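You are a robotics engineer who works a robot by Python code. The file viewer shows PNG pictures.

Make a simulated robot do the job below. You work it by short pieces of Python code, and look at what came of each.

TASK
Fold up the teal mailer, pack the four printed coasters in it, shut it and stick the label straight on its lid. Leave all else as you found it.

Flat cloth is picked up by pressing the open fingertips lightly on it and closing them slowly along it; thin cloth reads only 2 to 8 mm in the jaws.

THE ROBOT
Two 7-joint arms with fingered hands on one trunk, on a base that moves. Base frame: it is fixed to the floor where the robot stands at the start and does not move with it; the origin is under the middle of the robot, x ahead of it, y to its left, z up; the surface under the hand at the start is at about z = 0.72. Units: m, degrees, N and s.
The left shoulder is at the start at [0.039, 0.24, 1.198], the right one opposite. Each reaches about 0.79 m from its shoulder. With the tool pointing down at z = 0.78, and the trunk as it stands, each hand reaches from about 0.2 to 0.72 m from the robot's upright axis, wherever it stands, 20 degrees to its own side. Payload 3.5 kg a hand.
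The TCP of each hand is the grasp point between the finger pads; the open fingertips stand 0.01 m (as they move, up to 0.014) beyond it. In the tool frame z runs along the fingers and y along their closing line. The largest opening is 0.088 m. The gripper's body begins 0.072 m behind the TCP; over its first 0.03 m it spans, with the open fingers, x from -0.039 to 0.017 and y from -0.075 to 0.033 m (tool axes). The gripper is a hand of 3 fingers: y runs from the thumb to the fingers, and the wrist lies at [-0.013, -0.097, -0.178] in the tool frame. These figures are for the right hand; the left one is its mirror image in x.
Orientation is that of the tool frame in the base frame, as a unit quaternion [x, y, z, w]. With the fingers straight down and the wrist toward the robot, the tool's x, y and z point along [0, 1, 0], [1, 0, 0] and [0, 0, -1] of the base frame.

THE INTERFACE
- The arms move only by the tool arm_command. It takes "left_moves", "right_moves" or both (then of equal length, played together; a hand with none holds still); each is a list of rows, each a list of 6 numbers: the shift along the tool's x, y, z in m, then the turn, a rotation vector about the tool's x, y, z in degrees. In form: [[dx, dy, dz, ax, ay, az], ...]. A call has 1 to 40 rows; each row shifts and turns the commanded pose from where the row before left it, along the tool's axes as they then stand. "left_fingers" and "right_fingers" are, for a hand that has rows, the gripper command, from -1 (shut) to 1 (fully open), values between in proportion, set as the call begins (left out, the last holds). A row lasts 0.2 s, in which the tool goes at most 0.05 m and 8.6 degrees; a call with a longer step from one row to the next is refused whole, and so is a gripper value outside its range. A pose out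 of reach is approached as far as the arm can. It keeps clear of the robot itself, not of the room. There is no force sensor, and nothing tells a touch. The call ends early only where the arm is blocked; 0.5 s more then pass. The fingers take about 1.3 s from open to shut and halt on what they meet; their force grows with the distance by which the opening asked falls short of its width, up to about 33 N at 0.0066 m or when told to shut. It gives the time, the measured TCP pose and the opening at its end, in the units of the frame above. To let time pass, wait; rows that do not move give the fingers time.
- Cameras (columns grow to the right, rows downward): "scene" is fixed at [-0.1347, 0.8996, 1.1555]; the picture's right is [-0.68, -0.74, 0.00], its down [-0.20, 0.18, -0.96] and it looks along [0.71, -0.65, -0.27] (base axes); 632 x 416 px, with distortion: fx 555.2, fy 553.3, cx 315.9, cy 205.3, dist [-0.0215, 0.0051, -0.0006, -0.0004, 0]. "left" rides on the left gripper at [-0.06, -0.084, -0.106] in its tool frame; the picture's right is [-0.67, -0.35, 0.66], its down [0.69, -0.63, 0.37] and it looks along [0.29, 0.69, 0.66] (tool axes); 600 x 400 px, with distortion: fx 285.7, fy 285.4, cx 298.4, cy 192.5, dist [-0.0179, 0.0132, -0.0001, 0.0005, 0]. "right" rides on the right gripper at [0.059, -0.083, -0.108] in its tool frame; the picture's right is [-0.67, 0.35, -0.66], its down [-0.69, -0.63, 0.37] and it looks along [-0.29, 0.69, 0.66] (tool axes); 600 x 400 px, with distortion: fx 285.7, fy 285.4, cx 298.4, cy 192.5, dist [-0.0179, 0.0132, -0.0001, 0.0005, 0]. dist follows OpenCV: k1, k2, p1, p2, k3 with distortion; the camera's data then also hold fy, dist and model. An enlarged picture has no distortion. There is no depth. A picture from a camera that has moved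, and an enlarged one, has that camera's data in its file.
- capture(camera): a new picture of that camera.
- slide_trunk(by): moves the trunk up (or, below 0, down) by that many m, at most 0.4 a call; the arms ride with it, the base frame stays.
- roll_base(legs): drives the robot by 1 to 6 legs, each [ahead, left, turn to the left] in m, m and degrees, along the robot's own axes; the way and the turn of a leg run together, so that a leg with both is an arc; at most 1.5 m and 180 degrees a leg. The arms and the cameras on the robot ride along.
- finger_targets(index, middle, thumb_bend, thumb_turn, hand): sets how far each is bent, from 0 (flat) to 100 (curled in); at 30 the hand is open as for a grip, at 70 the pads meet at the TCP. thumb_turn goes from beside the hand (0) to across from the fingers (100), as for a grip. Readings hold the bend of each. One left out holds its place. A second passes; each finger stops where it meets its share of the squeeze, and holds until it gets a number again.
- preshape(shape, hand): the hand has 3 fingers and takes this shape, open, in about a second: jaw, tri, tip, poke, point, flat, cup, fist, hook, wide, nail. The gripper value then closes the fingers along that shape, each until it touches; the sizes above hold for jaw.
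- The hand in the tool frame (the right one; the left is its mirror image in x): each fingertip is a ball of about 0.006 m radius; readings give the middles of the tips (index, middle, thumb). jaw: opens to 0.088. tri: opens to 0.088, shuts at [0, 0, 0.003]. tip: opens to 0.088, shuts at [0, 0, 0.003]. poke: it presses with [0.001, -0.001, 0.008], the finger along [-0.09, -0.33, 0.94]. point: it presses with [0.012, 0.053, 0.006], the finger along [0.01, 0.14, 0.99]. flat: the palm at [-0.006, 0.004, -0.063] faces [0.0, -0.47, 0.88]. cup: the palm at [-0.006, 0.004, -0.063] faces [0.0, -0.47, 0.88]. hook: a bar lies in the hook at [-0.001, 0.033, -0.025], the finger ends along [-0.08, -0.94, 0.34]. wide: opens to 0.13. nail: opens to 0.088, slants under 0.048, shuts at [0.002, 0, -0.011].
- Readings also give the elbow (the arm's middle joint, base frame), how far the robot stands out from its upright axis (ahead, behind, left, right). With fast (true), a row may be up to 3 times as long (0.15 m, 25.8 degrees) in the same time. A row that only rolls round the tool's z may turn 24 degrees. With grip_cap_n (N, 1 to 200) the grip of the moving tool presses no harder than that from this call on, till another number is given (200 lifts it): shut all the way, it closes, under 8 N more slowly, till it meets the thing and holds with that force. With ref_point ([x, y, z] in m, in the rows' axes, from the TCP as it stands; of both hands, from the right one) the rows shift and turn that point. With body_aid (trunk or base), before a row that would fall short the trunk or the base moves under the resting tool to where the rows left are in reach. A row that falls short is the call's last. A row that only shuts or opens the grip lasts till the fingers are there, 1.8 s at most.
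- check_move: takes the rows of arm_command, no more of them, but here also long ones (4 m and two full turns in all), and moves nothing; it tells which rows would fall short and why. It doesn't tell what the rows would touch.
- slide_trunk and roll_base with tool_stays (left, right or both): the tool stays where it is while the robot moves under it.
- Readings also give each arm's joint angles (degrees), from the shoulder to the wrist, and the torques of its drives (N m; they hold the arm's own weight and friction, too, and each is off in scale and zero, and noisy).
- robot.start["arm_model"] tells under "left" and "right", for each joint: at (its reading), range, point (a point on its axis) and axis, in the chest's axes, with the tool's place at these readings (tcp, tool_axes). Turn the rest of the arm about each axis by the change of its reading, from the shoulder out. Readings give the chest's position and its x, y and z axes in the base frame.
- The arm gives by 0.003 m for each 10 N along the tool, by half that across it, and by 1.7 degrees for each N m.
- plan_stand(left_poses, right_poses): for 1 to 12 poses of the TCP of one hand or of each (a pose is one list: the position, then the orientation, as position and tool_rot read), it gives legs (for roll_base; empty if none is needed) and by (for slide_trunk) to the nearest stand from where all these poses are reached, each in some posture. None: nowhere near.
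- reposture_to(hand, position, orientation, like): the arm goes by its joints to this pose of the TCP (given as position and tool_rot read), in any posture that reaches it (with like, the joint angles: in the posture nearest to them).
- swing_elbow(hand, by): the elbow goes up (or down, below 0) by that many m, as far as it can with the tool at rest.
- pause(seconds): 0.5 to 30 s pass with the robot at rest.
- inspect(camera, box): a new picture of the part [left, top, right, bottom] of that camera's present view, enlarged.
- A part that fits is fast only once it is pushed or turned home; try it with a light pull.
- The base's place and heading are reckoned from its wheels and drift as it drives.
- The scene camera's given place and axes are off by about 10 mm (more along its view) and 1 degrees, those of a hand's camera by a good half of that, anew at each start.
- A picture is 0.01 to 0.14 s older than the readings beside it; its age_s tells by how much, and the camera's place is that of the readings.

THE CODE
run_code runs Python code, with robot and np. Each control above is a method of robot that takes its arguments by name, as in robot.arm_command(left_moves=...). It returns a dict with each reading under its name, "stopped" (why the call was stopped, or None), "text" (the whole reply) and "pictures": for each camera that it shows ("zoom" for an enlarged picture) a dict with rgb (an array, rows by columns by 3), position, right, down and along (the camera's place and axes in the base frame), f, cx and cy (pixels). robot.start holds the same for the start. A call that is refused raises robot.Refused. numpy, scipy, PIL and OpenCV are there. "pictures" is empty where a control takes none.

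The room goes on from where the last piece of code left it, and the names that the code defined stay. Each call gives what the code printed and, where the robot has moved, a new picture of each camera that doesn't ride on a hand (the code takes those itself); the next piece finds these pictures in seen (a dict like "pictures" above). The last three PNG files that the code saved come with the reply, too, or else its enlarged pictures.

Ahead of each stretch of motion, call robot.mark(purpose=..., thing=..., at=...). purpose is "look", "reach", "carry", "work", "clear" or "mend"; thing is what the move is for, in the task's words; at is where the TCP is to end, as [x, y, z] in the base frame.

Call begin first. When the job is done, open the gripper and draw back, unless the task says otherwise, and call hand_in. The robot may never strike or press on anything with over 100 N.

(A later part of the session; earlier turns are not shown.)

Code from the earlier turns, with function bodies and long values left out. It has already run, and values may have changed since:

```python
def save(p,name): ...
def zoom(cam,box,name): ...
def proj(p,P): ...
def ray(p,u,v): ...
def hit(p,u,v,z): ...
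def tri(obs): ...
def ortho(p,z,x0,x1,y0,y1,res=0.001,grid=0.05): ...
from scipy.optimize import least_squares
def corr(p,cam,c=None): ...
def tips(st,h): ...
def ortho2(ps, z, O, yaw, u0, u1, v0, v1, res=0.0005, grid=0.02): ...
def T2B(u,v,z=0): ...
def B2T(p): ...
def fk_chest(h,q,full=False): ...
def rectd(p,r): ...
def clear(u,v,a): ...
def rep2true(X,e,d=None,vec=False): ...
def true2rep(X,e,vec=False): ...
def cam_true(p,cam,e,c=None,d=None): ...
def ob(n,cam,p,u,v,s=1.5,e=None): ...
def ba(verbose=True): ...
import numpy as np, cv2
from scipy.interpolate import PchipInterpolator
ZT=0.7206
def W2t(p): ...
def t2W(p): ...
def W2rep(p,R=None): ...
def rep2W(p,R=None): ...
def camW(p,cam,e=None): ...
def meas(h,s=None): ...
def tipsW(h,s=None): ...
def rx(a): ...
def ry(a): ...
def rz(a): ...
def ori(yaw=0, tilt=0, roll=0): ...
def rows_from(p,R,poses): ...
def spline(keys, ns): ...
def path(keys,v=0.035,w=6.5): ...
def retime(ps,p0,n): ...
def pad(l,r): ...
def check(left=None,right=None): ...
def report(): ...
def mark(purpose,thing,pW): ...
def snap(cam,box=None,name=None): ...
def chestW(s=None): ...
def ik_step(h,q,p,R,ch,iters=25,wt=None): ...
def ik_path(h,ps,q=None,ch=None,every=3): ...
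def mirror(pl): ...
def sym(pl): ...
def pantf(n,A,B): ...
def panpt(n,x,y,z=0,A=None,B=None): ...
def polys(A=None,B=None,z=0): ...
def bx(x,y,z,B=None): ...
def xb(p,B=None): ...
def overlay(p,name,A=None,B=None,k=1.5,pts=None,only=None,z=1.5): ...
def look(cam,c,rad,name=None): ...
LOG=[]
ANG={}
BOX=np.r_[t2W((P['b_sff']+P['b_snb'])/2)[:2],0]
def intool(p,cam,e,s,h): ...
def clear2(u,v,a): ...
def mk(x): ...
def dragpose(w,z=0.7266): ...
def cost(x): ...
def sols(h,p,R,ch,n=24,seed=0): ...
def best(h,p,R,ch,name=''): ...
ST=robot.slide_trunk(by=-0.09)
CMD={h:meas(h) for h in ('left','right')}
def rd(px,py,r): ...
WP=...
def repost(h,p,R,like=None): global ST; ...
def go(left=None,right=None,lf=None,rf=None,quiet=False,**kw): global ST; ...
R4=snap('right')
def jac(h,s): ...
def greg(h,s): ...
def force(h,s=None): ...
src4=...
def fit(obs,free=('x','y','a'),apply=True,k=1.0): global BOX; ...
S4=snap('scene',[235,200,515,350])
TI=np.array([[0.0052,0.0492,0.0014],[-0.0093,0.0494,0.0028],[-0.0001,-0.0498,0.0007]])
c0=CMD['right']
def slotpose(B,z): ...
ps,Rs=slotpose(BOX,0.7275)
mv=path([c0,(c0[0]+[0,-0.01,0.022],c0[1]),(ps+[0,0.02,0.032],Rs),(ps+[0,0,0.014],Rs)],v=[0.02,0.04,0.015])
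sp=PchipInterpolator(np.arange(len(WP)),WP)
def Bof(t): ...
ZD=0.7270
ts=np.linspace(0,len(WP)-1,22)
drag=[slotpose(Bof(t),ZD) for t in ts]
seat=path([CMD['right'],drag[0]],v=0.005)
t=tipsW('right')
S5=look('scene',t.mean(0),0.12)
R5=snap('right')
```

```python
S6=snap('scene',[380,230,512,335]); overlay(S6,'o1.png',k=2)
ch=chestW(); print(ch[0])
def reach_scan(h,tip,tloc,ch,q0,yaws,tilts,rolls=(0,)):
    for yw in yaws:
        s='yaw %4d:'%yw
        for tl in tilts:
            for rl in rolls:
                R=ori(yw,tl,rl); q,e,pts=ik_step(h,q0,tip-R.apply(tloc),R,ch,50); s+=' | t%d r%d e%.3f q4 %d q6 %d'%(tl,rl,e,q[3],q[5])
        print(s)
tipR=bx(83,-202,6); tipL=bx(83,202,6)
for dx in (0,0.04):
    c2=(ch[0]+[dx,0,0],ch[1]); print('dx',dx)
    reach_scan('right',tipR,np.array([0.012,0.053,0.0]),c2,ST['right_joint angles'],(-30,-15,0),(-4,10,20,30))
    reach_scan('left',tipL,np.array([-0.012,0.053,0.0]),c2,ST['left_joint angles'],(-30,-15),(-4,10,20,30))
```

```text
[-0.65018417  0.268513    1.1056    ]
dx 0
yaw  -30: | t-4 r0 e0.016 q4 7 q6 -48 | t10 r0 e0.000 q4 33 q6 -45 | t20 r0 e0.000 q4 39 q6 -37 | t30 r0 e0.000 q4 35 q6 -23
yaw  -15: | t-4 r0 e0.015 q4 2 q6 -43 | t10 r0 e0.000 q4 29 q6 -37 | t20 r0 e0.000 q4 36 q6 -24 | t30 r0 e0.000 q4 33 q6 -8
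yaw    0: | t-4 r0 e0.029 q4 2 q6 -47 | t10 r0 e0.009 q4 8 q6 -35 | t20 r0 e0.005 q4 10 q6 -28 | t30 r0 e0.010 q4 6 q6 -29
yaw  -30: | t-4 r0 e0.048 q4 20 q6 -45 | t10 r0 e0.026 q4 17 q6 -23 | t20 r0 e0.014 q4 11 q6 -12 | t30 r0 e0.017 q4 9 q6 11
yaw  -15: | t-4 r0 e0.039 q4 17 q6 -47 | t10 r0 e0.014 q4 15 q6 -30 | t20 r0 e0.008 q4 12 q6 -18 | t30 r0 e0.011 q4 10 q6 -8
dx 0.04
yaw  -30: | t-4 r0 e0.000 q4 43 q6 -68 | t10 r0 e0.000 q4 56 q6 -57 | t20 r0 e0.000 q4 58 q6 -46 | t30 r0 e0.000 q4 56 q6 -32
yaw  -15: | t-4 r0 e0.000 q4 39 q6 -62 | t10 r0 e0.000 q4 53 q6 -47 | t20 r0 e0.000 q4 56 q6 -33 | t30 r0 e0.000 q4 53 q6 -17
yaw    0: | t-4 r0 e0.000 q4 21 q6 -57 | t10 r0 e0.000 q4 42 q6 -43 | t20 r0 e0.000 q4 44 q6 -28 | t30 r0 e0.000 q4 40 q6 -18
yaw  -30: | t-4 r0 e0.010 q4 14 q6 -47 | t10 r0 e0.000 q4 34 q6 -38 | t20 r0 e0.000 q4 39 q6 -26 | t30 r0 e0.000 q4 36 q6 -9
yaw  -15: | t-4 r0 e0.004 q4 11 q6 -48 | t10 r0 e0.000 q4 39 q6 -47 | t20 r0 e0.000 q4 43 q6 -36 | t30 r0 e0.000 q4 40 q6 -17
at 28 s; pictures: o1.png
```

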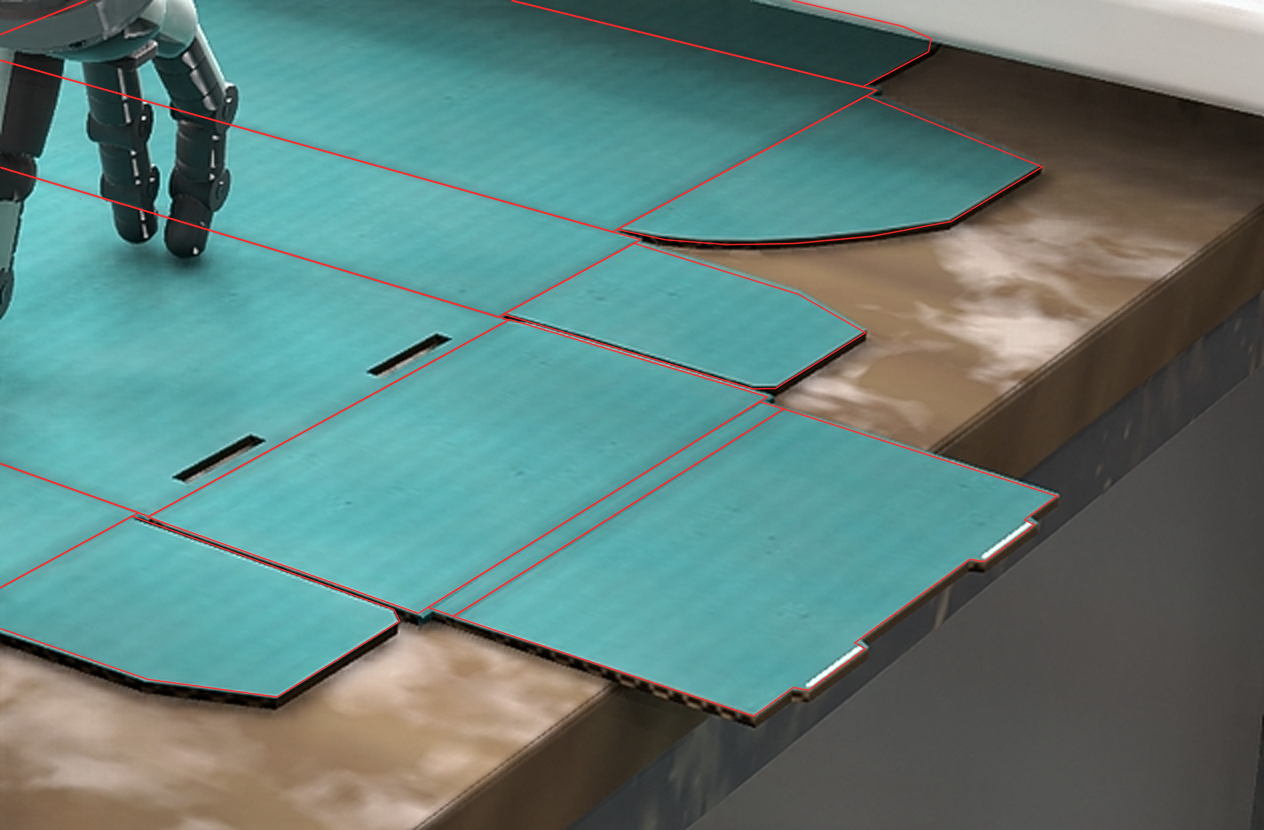

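```python
src5=r'''
def shape(h,s):
    global ST
    r=robot.preshape(shape=s,hand=h); ST=r; LOG.append(r); print(h,s,r['stopped'],r[h+'_fingertips'],r[h+'_bend'],r[h+'_finger_gap'])
def at(tip,R,loc): return (np.asarray(tip)-R.apply(loc),R)
'''
exec(src5)
LP={'right':np.array([0.012,0.052,0.0]),'left':np.array([-0.012,0.052,0.0])}
RR=ori(-20,12); RL=ori(-15,12)
c0=CMD['right']
tR=at(bx(84,-207,45),RR,LP['right']); tL=at(np.array([0.05,0.325,ZT+0.055]),RL,LP['left'])
rp=path([c0,(c0[0]+[0,-0.005,0.02],c0[1]),tR],v=[0.02,0.032]); lp=path([CMD['left'],tL],v=0.035,w=7)
check(left=lp,right=rp); ik_path('right',rp); ik_path('left',lp)
mark('mend','teal mailer',tR[0])
go(left=lp,right=rp)
shape('right','point'); shape('left','point'); print(xb(tipsW('right')),tipsW('left'))
t=tipsW('right'); S5=look('scene',t.mean(0),0.07); overlay(S5,'o1.png',k=2,pts=t)
```

```text
every row is in reach
left fingertips at the last pose, as now bent (base frame): [[0.929, 0.114, 0.773], [0.943, 0.111, 0.772], [0.948, 0.209, 0.754]]
right fingertips at the last pose, as now bent (base frame): [[0.4, 0.021, 0.763], [0.385, 0.022, 0.763], [0.418, 0.117, 0.743]]
0 [ 50  31 -12  57  58 -64  17] err 0.000 elbow [-0.38 -0.09  0.92] wrist [-0.1  -0.07  0.91]
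3 [ 50  34 -11  58  57 -64  19] err 0.000 elbow [-0.39 -0.1   0.93] wrist [-0.1  -0.09  0.92]
6 [ 50  37  -9  51  42 -53  28] err 0.000 elbow [-0.39 -0.11  0.93] wrist [-0.1  -0.14  0.92]
7 [ 52  37  -9  44  34 -47  33] err 0.000 elbow [-0.38 -0.11  0.94] wrist [-0.1  -0.16  0.91]
0 [ 39  51 -30 104  90 -74   1] err 0.000 elbow [-0.45  0.71  0.94] wrist [-0.22  0.54  0.97]
3 [ 45  38 -31  93  67 -68  18] err 0.000 elbow [-0.41  0.65  0.91] wrist [-0.18  0.49  0.95]
6 [ 52  24 -31  75  43 -62  35] err 0.000 elbow [-0.38  0.57  0.9 ] wrist [-0.14  0.42  0.93]
7 [ 55  19 -30  67  34 -59  41] err 0.000 elbow [-0.37  0.54  0.91] wrist [-0.12  0.4   0.92]
left W [0.0039 0.3483 0.7643] err mm [-0.  -1.4 -0.5] rot [-0.   0.3 -0.1] gap 0.0875 bend [30.0, 30.0, 30.0, 97.0] q [ 55  19 -30  68  34 -60  41] elbow [-0.37  0.54  0.91]
right W [ 0.0291 -0.1943  0.7538] err mm [ 1.3  0.5 -1. ] rot [ 0.  -0.1  0. ] gap 0.088 bend [30.0, 30.0, 30.0, 97.0] q [ 51  38  -8  46  34 -48  34] elbow [-0.38 -0.11  0.94]
right point None [[0.0106, 0.0534, 0.001], [-0.0082, -0.0064, -0.0435], [0.0163, 0.0279, -0.0221]] [26.0, 96.0, 100.0, 61.0] 0.0001
left point None [[-0.0108, 0.0537, -0.0002], [0.0079, -0.0062, -0.0461], [-0.0159, 0.0283, -0.0213]] [27.0, 98.0, 100.0, 59.0] 0.0
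[[  82.30716034 -206.94366238   40.94784091]
 [  14.60724468 -203.25933104   78.67193298]
 [  57.59670212 -193.55601409   60.05763232]] [[ 0.05166586  0.32443838  0.7754494 ]
 [-0.00907981  0.3602804   0.80815755]
 [ 0.02218815  0.32714792  0.79094466]]
at 34 s; pictures: scene, o1.png
```

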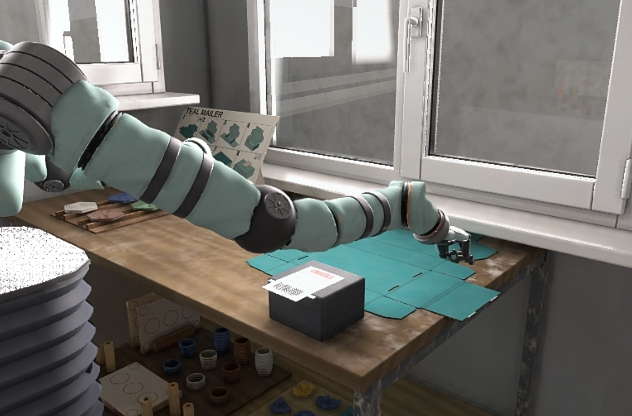

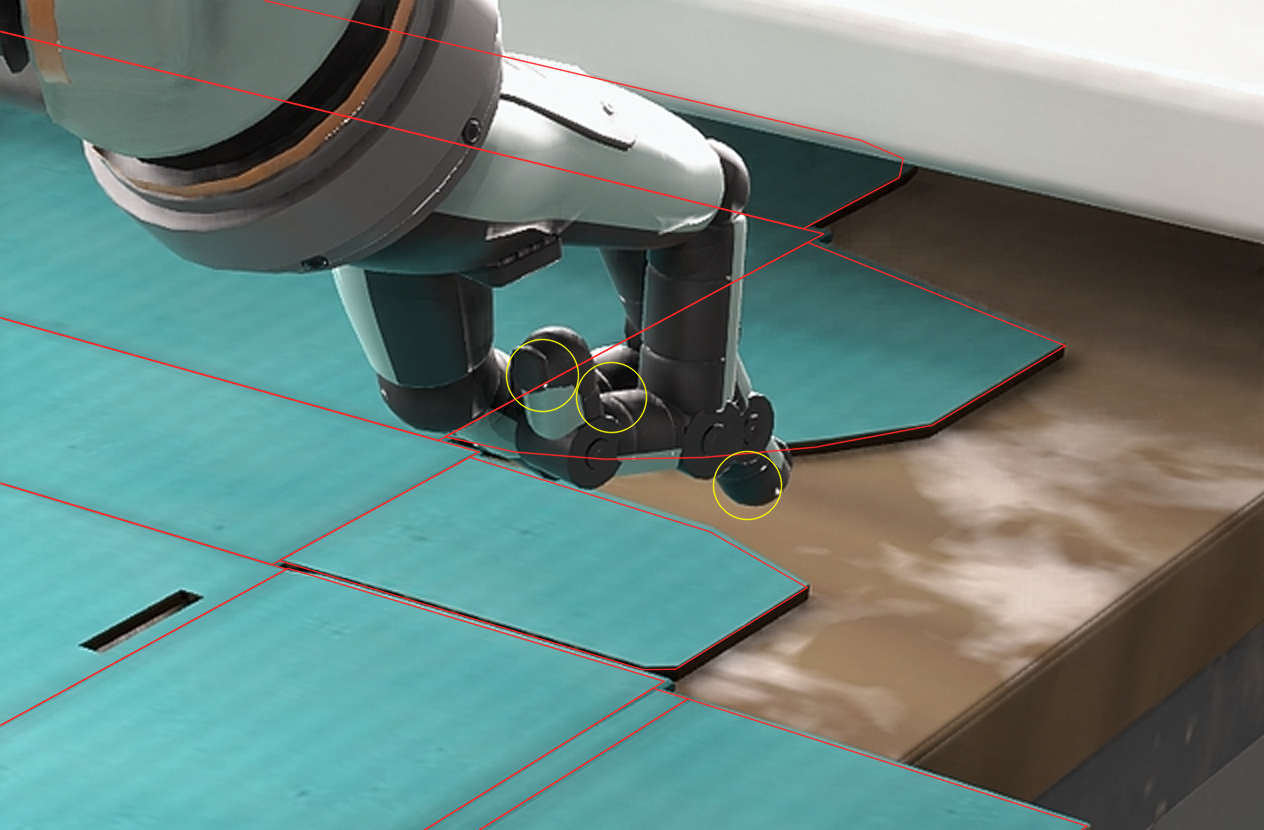

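```python
report(); print(chestW()[0]); print(ST['right_fingertips'],ST['left_fingertips'])
for r_ in LOG[-3:]: print(meas('right',r_)[0],meas('left',r_)[0],r_['right_fingertips'][0])
t=tipsW('right'); R5=snap('right'); overlay(R5,'o2.png',k=2,pts=t); L5=snap('left'); overlay(L5,'o3.png',k=2,pts=np.r_[t,tipsW('left')])
```

```text
left W [0.0038 0.3485 0.7643] err mm [-0.2 -1.2 -0.5] rot [-0.   0.3 -0.1] gap 0.0 bend [27.0, 98.0, 100.0, 59.0] q [ 55  19 -30  68  34 -60  41] elbow [-0.37  0.54  0.91]
right W [ 0.029 -0.194  0.754] err mm [ 1.2  0.8 -0.8] rot [ 0.  -0.1  0. ] gap 0.0001 bend [29.0, 100.0, 98.0, 87.0] q [ 51  38  -8  46  34 -48  34] elbow [-0.38 -0.11  0.94]
[-0.64906818  0.26776831  1.1055    ]
[[0.0103, 0.0489, 0.0028], [-0.0083, -0.0069, -0.0478], [0.0149, 0.0258, -0.0217]] [[-0.0108, 0.0537, -0.0002], [0.0079, -0.0062, -0.0461], [-0.0159, 0.0283, -0.0213]]
[ 0.02909309 -0.1943272   0.7538    ] [0.00393471 0.34832314 0.7643    ] [0.0052, 0.0492, 0.0014]
[ 0.02904365 -0.19391787  0.754     ] [0.00376115 0.34854648 0.7643    ] [0.0106, 0.0534, 0.001]
[ 0.0290312  -0.19401709  0.754     ] [0.00376115 0.34854648 0.7643    ] [0.0103, 0.0489, 0.0028]
at 34 s; pictures: o2.png, o3.png
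```

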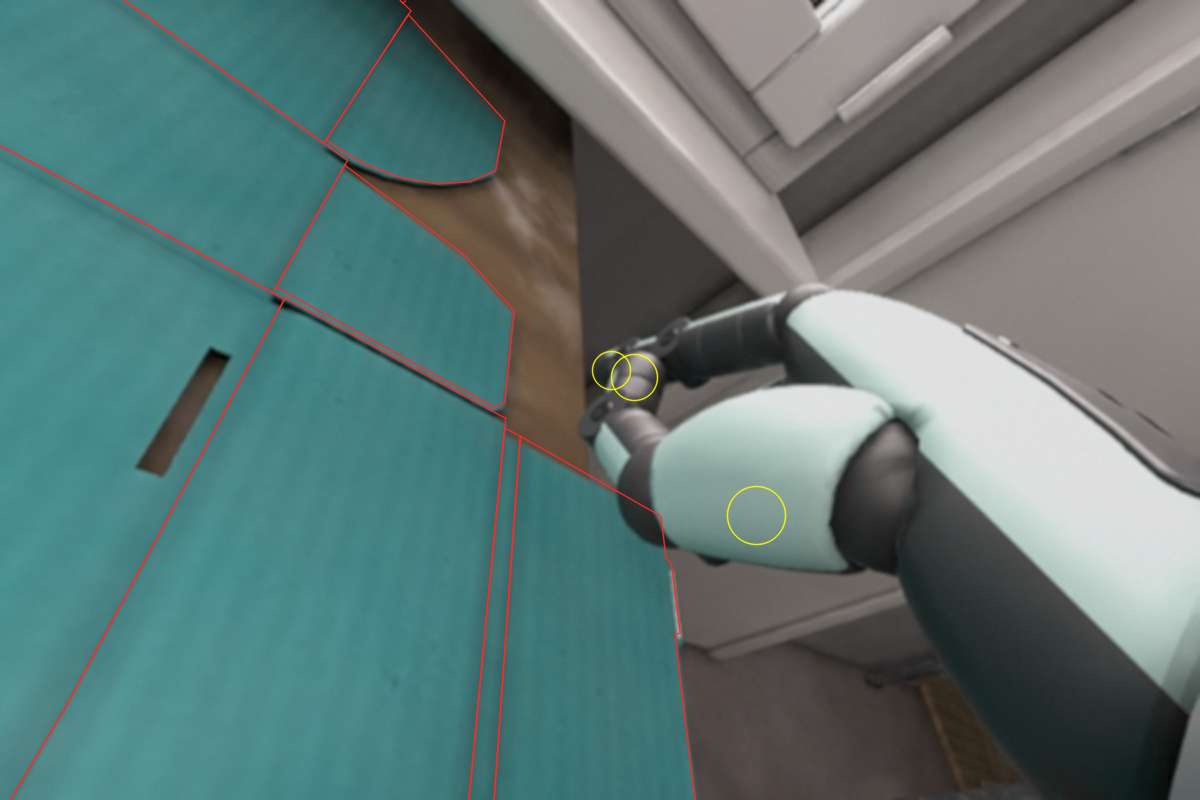

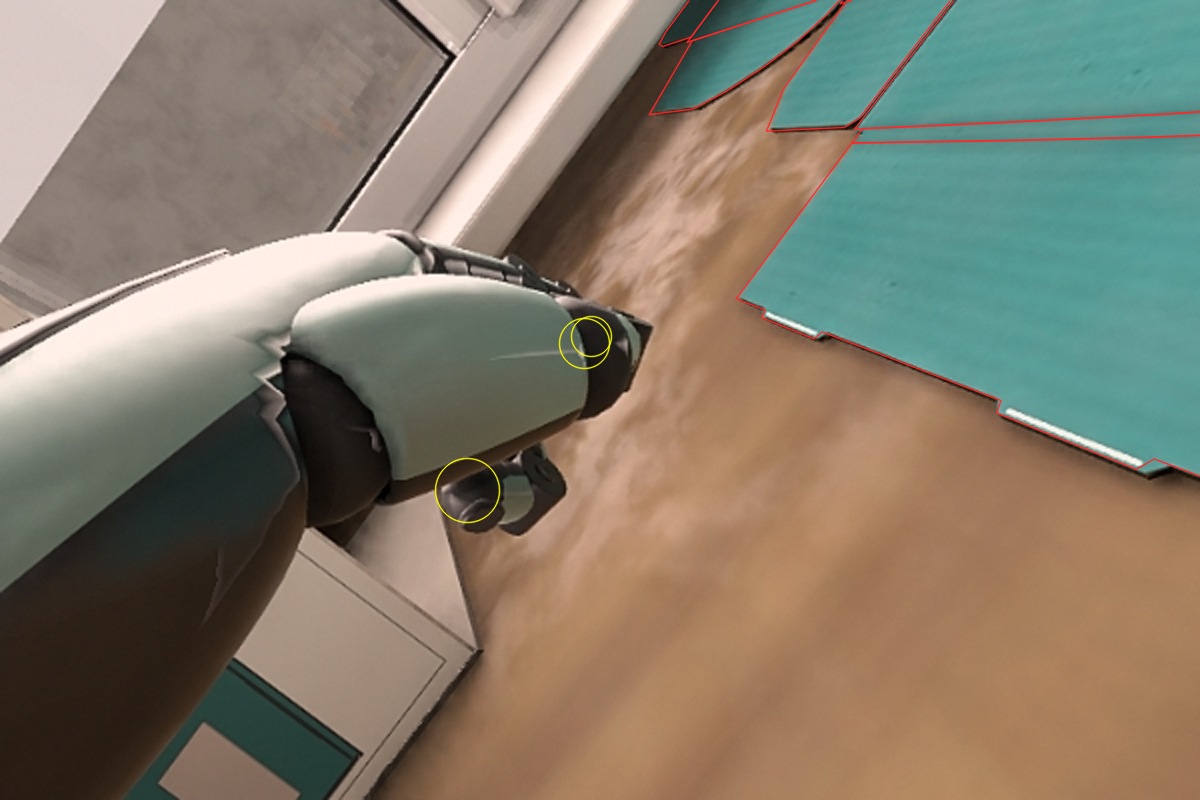

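```python
LP['right']=np.array([0.0104,0.050,0.002])
a0=at(bx(85,-208,5.5),RR,LP['right'])
dn=path([CMD['right'],at(bx(85,-208,14),RR,LP['right']),a0],v=[0.018,0.005])
mark('reach','teal mailer',a0[0])
go(right=dn); print(xb(tipsW('right'))[0],force('right'),ST['right_fingertips'],ST['right_bend'],ST['left_fingertips'],ST['left_bend'])
t=tipsW('right'); S5=look('scene',t[0],0.06); overlay(S5,'o1.png',k=2,pts=t[:1]); R5=snap('right'); overlay(R5,'o2.png',k=2,pts=t[:1])
```

```text
left W [0.0038 0.3485 0.7643] err mm [-0.2 -1.2 -0.5] rot [-0.   0.3 -0.1] gap 0.0805 bend [30.0, 100.0, 98.0, 87.0] q [ 55  19 -30  68  34 -60  41] elbow [-0.37  0.54  0.91]
right W [ 0.0312 -0.1951  0.7166] err mm [ 0.4 -0.2 -1.1] rot [ 0.  -0.1  0. ] gap 0.0001 bend [29.0, 100.0, 98.0, 87.0] q [ 55  35 -10  33  32 -37  28] elbow [-0.37 -0.1   0.95]
[  85.80932389 -207.49037296    4.29011215] (array([-7.5,  3. ,  5.4]), array([ 0.74,  0.21, -0.29, -0.29,  0.1 , -0.02,  0.03])) [[0.0112, 0.0501, 0.0023], [-0.0083, -0.0069, -0.0478], [0.0149, 0.0258, -0.0217]] [29.0, 100.0, 98.0, 87.0] [[-0.0111, 0.0522, 0.0003], [0.0081, -0.0069, -0.0478], [-0.0151, 0.0266, -0.0226]] [30.0, 100.0, 98.0, 87.0]
at 36 s; pictures: scene, o1.png, o2.png
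```

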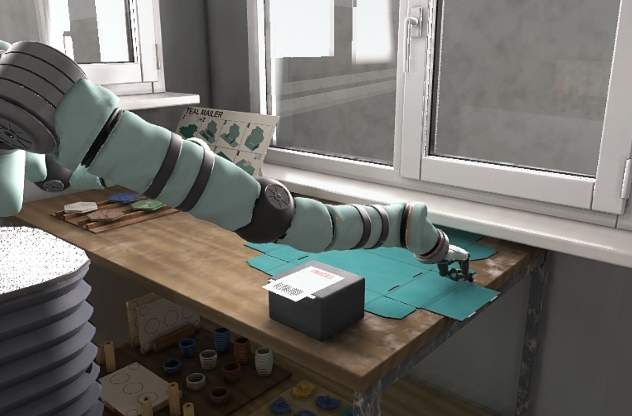

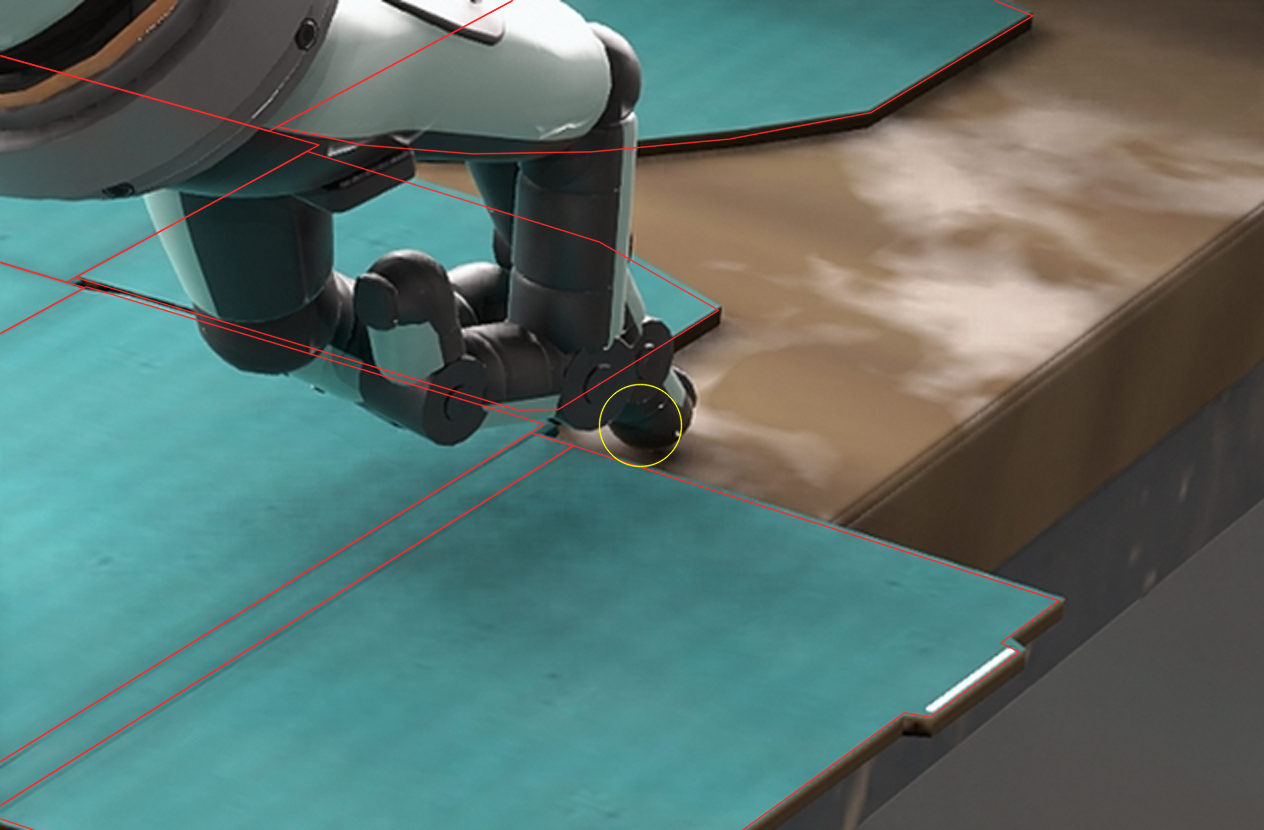

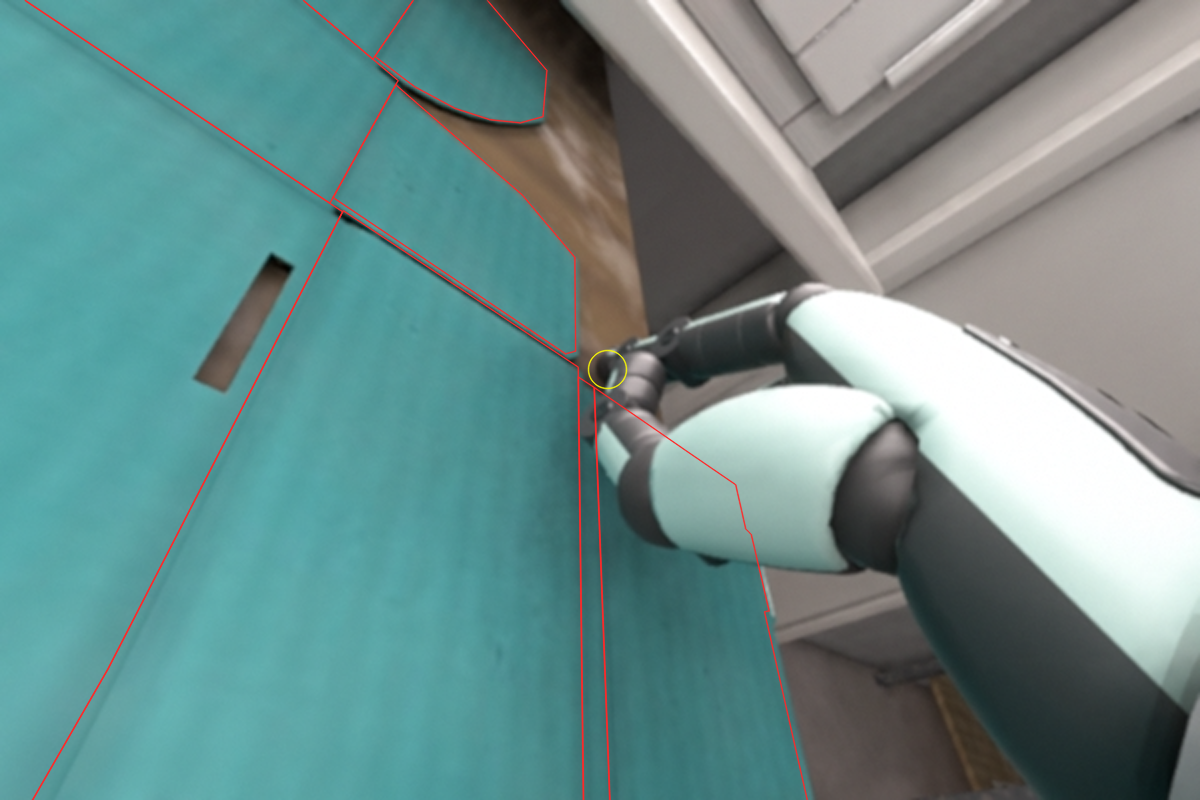

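```python
ZR=4.0
s0=bx(84,-205,ZR); e0=bx(83.5,-201,ZR)+[0.0,0.10,0]
pp=path([CMD['right'],at(s0,RR,LP['right']),at(s0+[0,0.012,0],RR,LP['right']),at(e0,ori(-14,12),LP['right'])],v=[0.005,0.012,0.022])
check(right=pp)
mark('carry','teal mailer',pp[-1][0])
go(right=pp); print(xb(tipsW('right'))[0],force('right'),ST['right_fingertips'][0],ST['right_bend'])
Bp=BOX+[0,0.1,0]
t=tipsW('right'); S5=snap('scene',[220,190,520,345]); overlay(S5,'o1.png',B=Bp,k=2,pts=t[:1]); R5=snap('right'); overlay(R5,'o2.png',B=Bp,k=2,pts=t[:1]); L5=snap('left'); overlay(L5,'o3.png',B=Bp,k=2,pts=tipsW('left')[:1])
```

```text
every row is in reach
right fingertips at the last pose, as now bent (base frame): [[0.512, 0.03, 0.725], [0.501, 0.097, 0.762], [0.519, 0.058, 0.743]]
left W [0.0032 0.3492 0.7653] err mm [-0.7 -0.5  0.5] rot [-0.1  0.3 -0.1] gap 0.0805 bend [30.0, 100.0, 98.0, 87.0] q [ 55  19 -30  68  34 -60  41] elbow [-0.37  0.54  0.91]
right W [ 0.0297 -0.0934  0.7163] err mm [ 0.7 -0.3  0.1] rot [-0.2 -0.1 -0.1] gap 0.0001 bend [28.0, 100.0, 98.0, 87.0] q [ 49  30 -13  52  26 -48  41] elbow [-0.39 -0.07  0.91]
[  85.38471077 -101.46547494    7.1008424 ] (array([-6.9,  2.2,  5.2]), array([ 0.11,  0.68, -0.61, -0.  ,  0.05,  0.02,  0.03])) [0.0109, 0.0532, -0.0002] [28.0, 100.0, 98.0, 87.0]
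at 38 s; pictures: scene, o1.png, o2.png, o3.png
```

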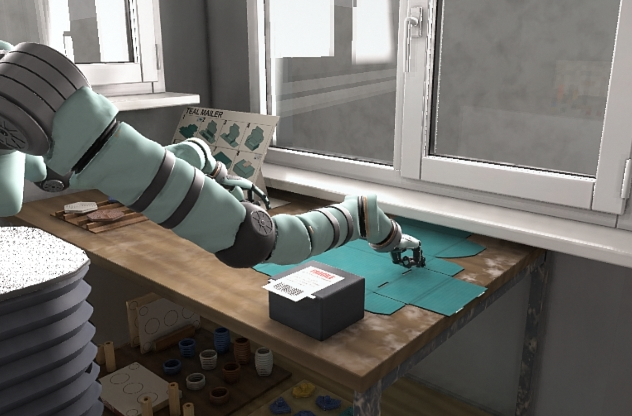

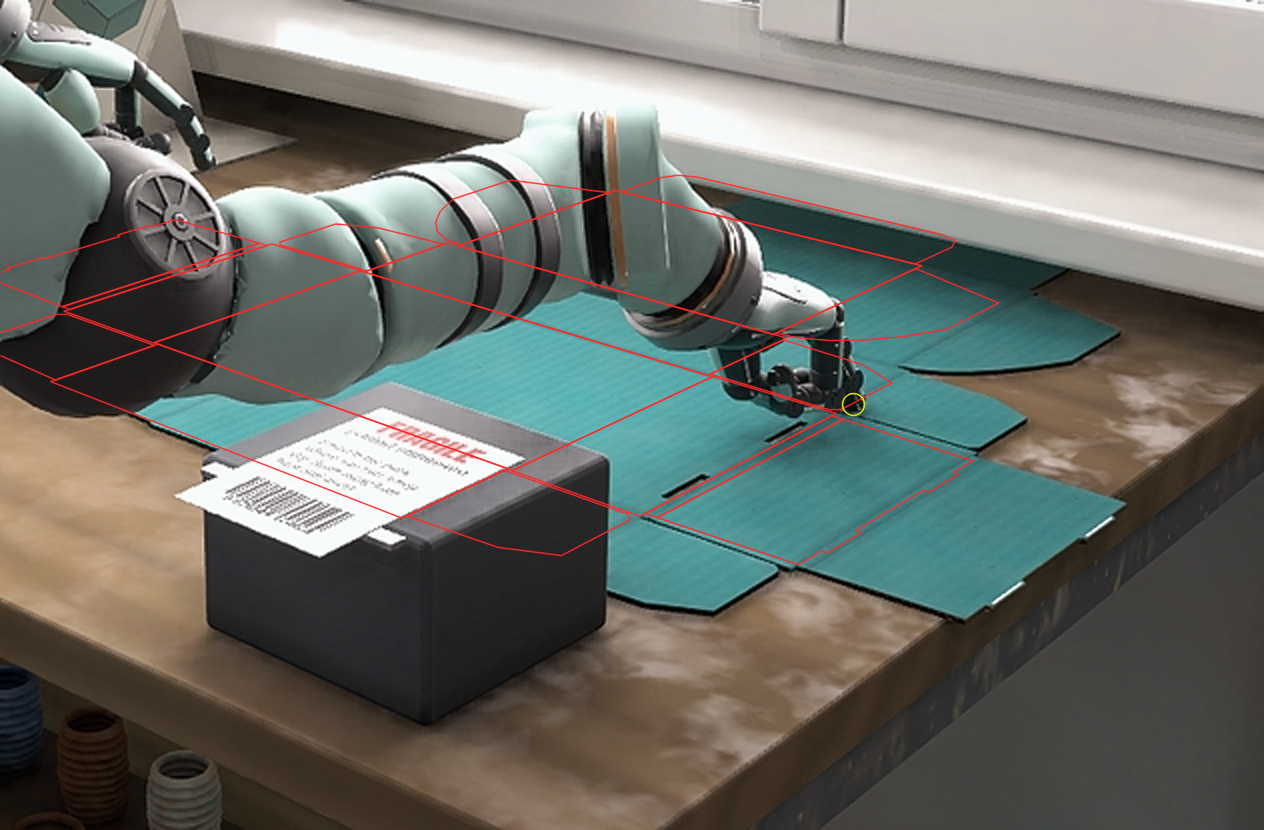

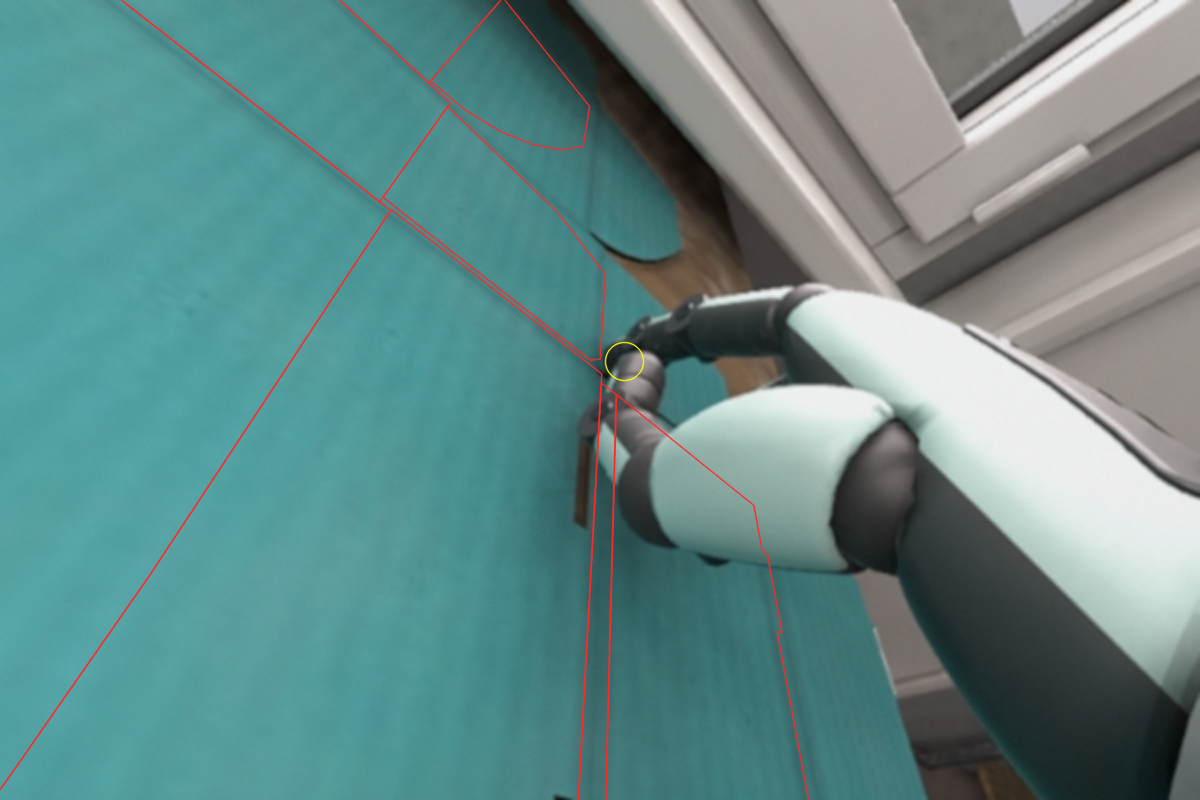

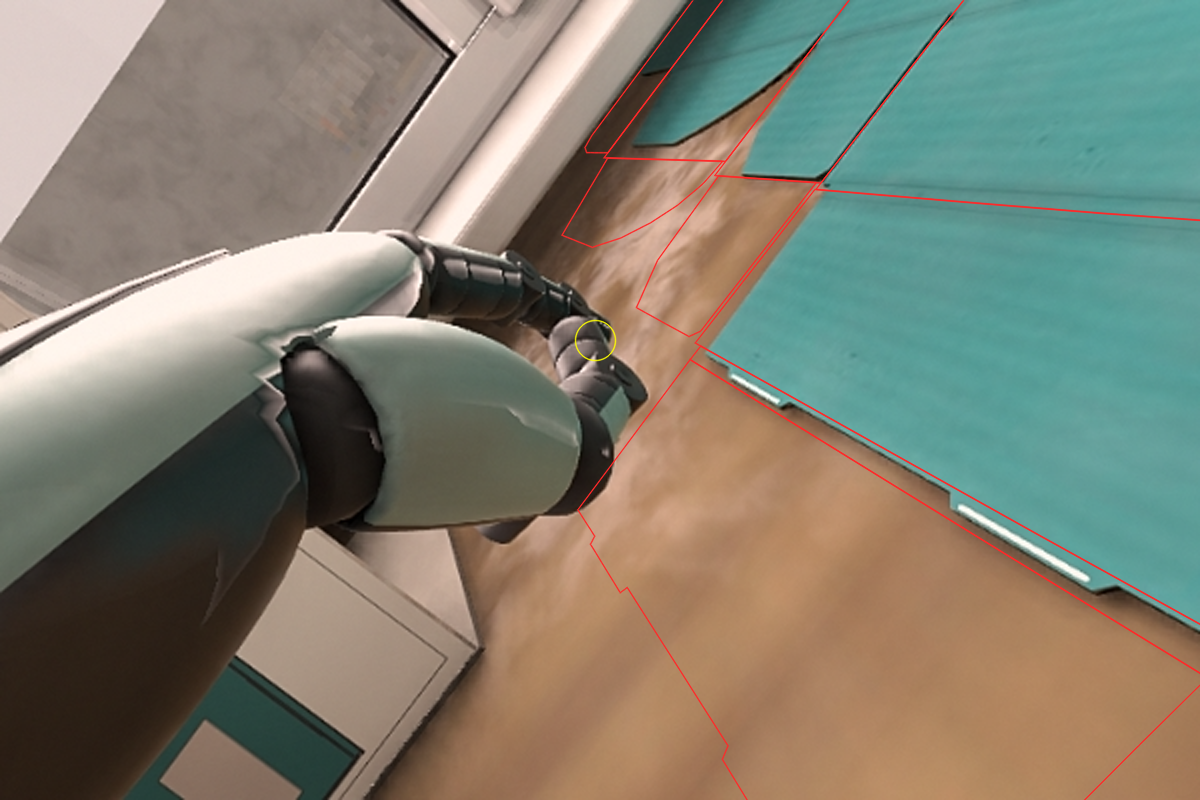

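```python
fit([(S5,'base',(-42,-117,1.5),(685,486)),(S5,'inR',(-73.5,-274,1.5),(961,616)),(S5,'inR',(73.5,-274,1.5),(1124,499)),(S5,'earBR',(134,-195,1.5),(1026,415)),(S5,'wingR',(279,-176,1.5),(1119,327)),(L5,'inL',(73.5,274,1.5),(704,352)),(L5,'earBL',(134,195,1.5),(743,174))],k=2)
RR=ori(-22,6); LP['right']=np.array([0.0108,0.052,0.0])
c0=CMD['right']
a0=at(bx(85,-209,1.0),RR,LP['right'])
dn=path([c0,(c0[0]+[0,-0.012,0.014],c0[1]),at(bx(85,-207,16),RR,LP['right']),a0],v=[0.015,0.03,0.005])
check(right=dn); ik_path('right',dn)
mark('mend','teal mailer',a0[0])
go(right=dn); print(xb(tipsW('right'))[0],force('right'),ST['right_fingertips'],ST['right_bend'])
t=tipsW('right'); S5=look('scene',t[0],0.06); overlay(S5,'o1.png',k=2,pts=t[:1])
```

```text
{'x': -2.8, 'y': 31.9, 'a': -0.1} res mm [[0.3, 0.3], [1.6, 1.1], [0.8, 2.1], [0.2, 2.0], [0.9, 2.8], [-0.0, 2.5], [-2.3, 2.7]]
every row is in reach
right fingertips at the last pose, as now bent (base frame): [[0.43, 0.016, 0.722], [0.428, 0.083, 0.763], [0.441, 0.043, 0.741]]
0 [ 49  30 -13  52  27 -49  41] err 0.000 elbow [-0.39 -0.08  0.91] wrist [-0.1  -0.08  0.88]
3 [ 55  33 -11  41  32 -50  38] err 0.000 elbow [-0.37 -0.09  0.94] wrist [-0.09 -0.12  0.89]
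6 [ 58  33 -11  34  33 -48  36] err 0.000 elbow [-0.36 -0.09  0.95] wrist [-0.08 -0.14  0.89]
8 [ 59  33 -11  29  33 -45  34] err 0.000 elbow [-0.35 -0.08  0.96] wrist [-0.08 -0.14  0.88]
left W [0.0036 0.3499 0.766 ] err mm [-0.4  0.1  1.2] rot [-0.2  0.2 -0.1] gap 0.0805 bend [30.0, 100.0, 98.0, 87.0] q [ 55  19 -30  68  34 -60  41] elbow [-0.37  0.54  0.91]
right W [ 0.0326 -0.1687  0.7178] err mm [ 2.6 -0.8  1.6] rot [ 0.1 -0.4  0. ] gap 0.0001 bend [28.0, 100.0, 98.0, 87.0] q [ 59  33 -11  30  33 -44  33] elbow [-0.36 -0.08  0.96]
[  89.53848279 -210.62983904    3.01008711] (array([-6.8,  3. ,  8.7]), array([ 1.5 , -0.16, -0.55, -0.53, -0.01, -0.04,  0.03])) [[0.0108, 0.0541, 0.0002], [-0.0083, -0.0069, -0.0478], [0.0149, 0.0258, -0.0217]] [28.0, 100.0, 98.0, 87.0]
at 40 s; pictures: scene, o1.png
```

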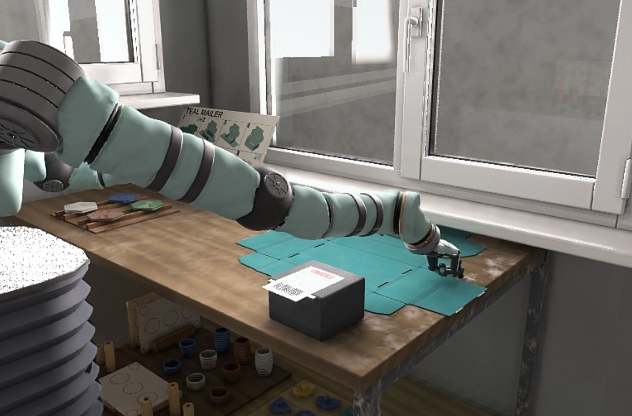

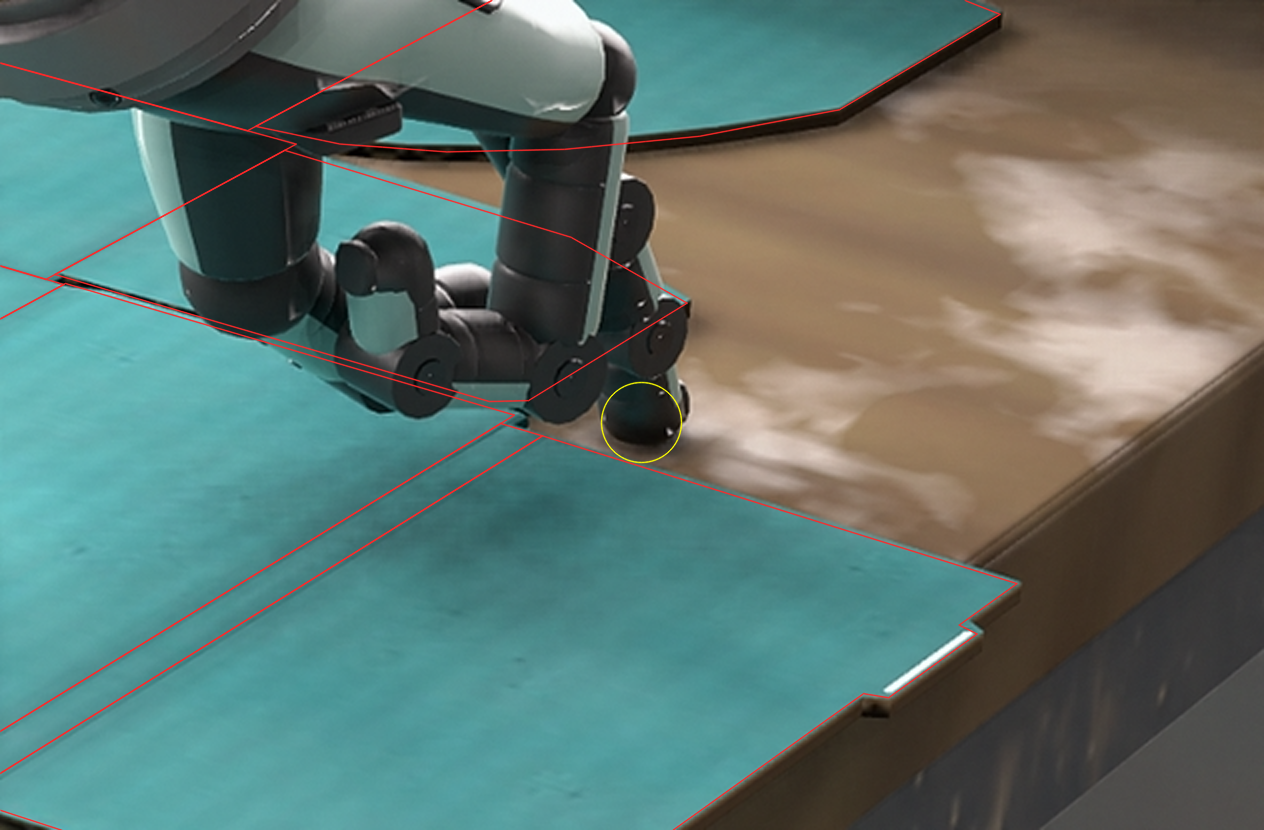

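```python
ZR=0.5
s0=bx(83,-204,ZR); e0=bx(82,-200,ZR)+[0.0,0.078,0]
pp=path([CMD['right'],at(s0,RR,LP['right']),at(s0+[0,0.012,0],RR,LP['right']),at(e0,ori(-16,3),LP['right'])],v=[0.005,0.008,0.017])
check(right=pp)
mark('carry','teal mailer',pp[-1][0])
go(right=pp); Bp=BOX+[0,0.078,0]; print(xb(tipsW('right'),Bp)[0],force('right'),ST['right_fingertips'][0],ST['right_bend'])
t=tipsW('right'); S5=snap('scene',[220,190,520,345]); overlay(S5,'o1.png',B=Bp,k=2,pts=t[:1]); R5=snap('right'); overlay(R5,'o2.png',B=Bp,k=2,pts=t[:1]); L5=snap('left'); overlay(L5,'o3.png',B=Bp,k=2,pts=tipsW('left')[:1])
```

```text
every row is in reach
right fingertips at the last pose, as now bent (base frame): [[0.516, 0.029, 0.721], [0.507, 0.093, 0.766], [0.524, 0.057, 0.742]]
left W [0.004  0.3495 0.7658] err mm [ 0.  -0.2  1. ] rot [-0.1  0.3 -0.1] gap 0.0805 bend [30.0, 100.0, 98.0, 87.0] q [ 55  19 -30  68  34 -60  41] elbow [-0.37  0.54  0.91]
right W [ 0.028  -0.0867  0.7205] err mm [ 1.9 -0.4  2.1] rot [ 0.  -0.5 -0.2] gap 0.0001 bend [29.0, 100.0, 98.0, 87.0] q [ 55  28 -11  45  32 -58  40] elbow [-0.37 -0.06  0.93]
[  83.84445216 -200.92450432    3.15305647] (array([-2.5, -0.9,  7.7]), array([ 0.89,  0.2 , -0.32, -0.31,  0.08, -0.02, -0.11])) [0.0105, 0.0521, -0.0001] [29.0, 100.0, 98.0, 87.0]
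at 42 s; pictures: scene, o1.png, o2.png, o3.png
```

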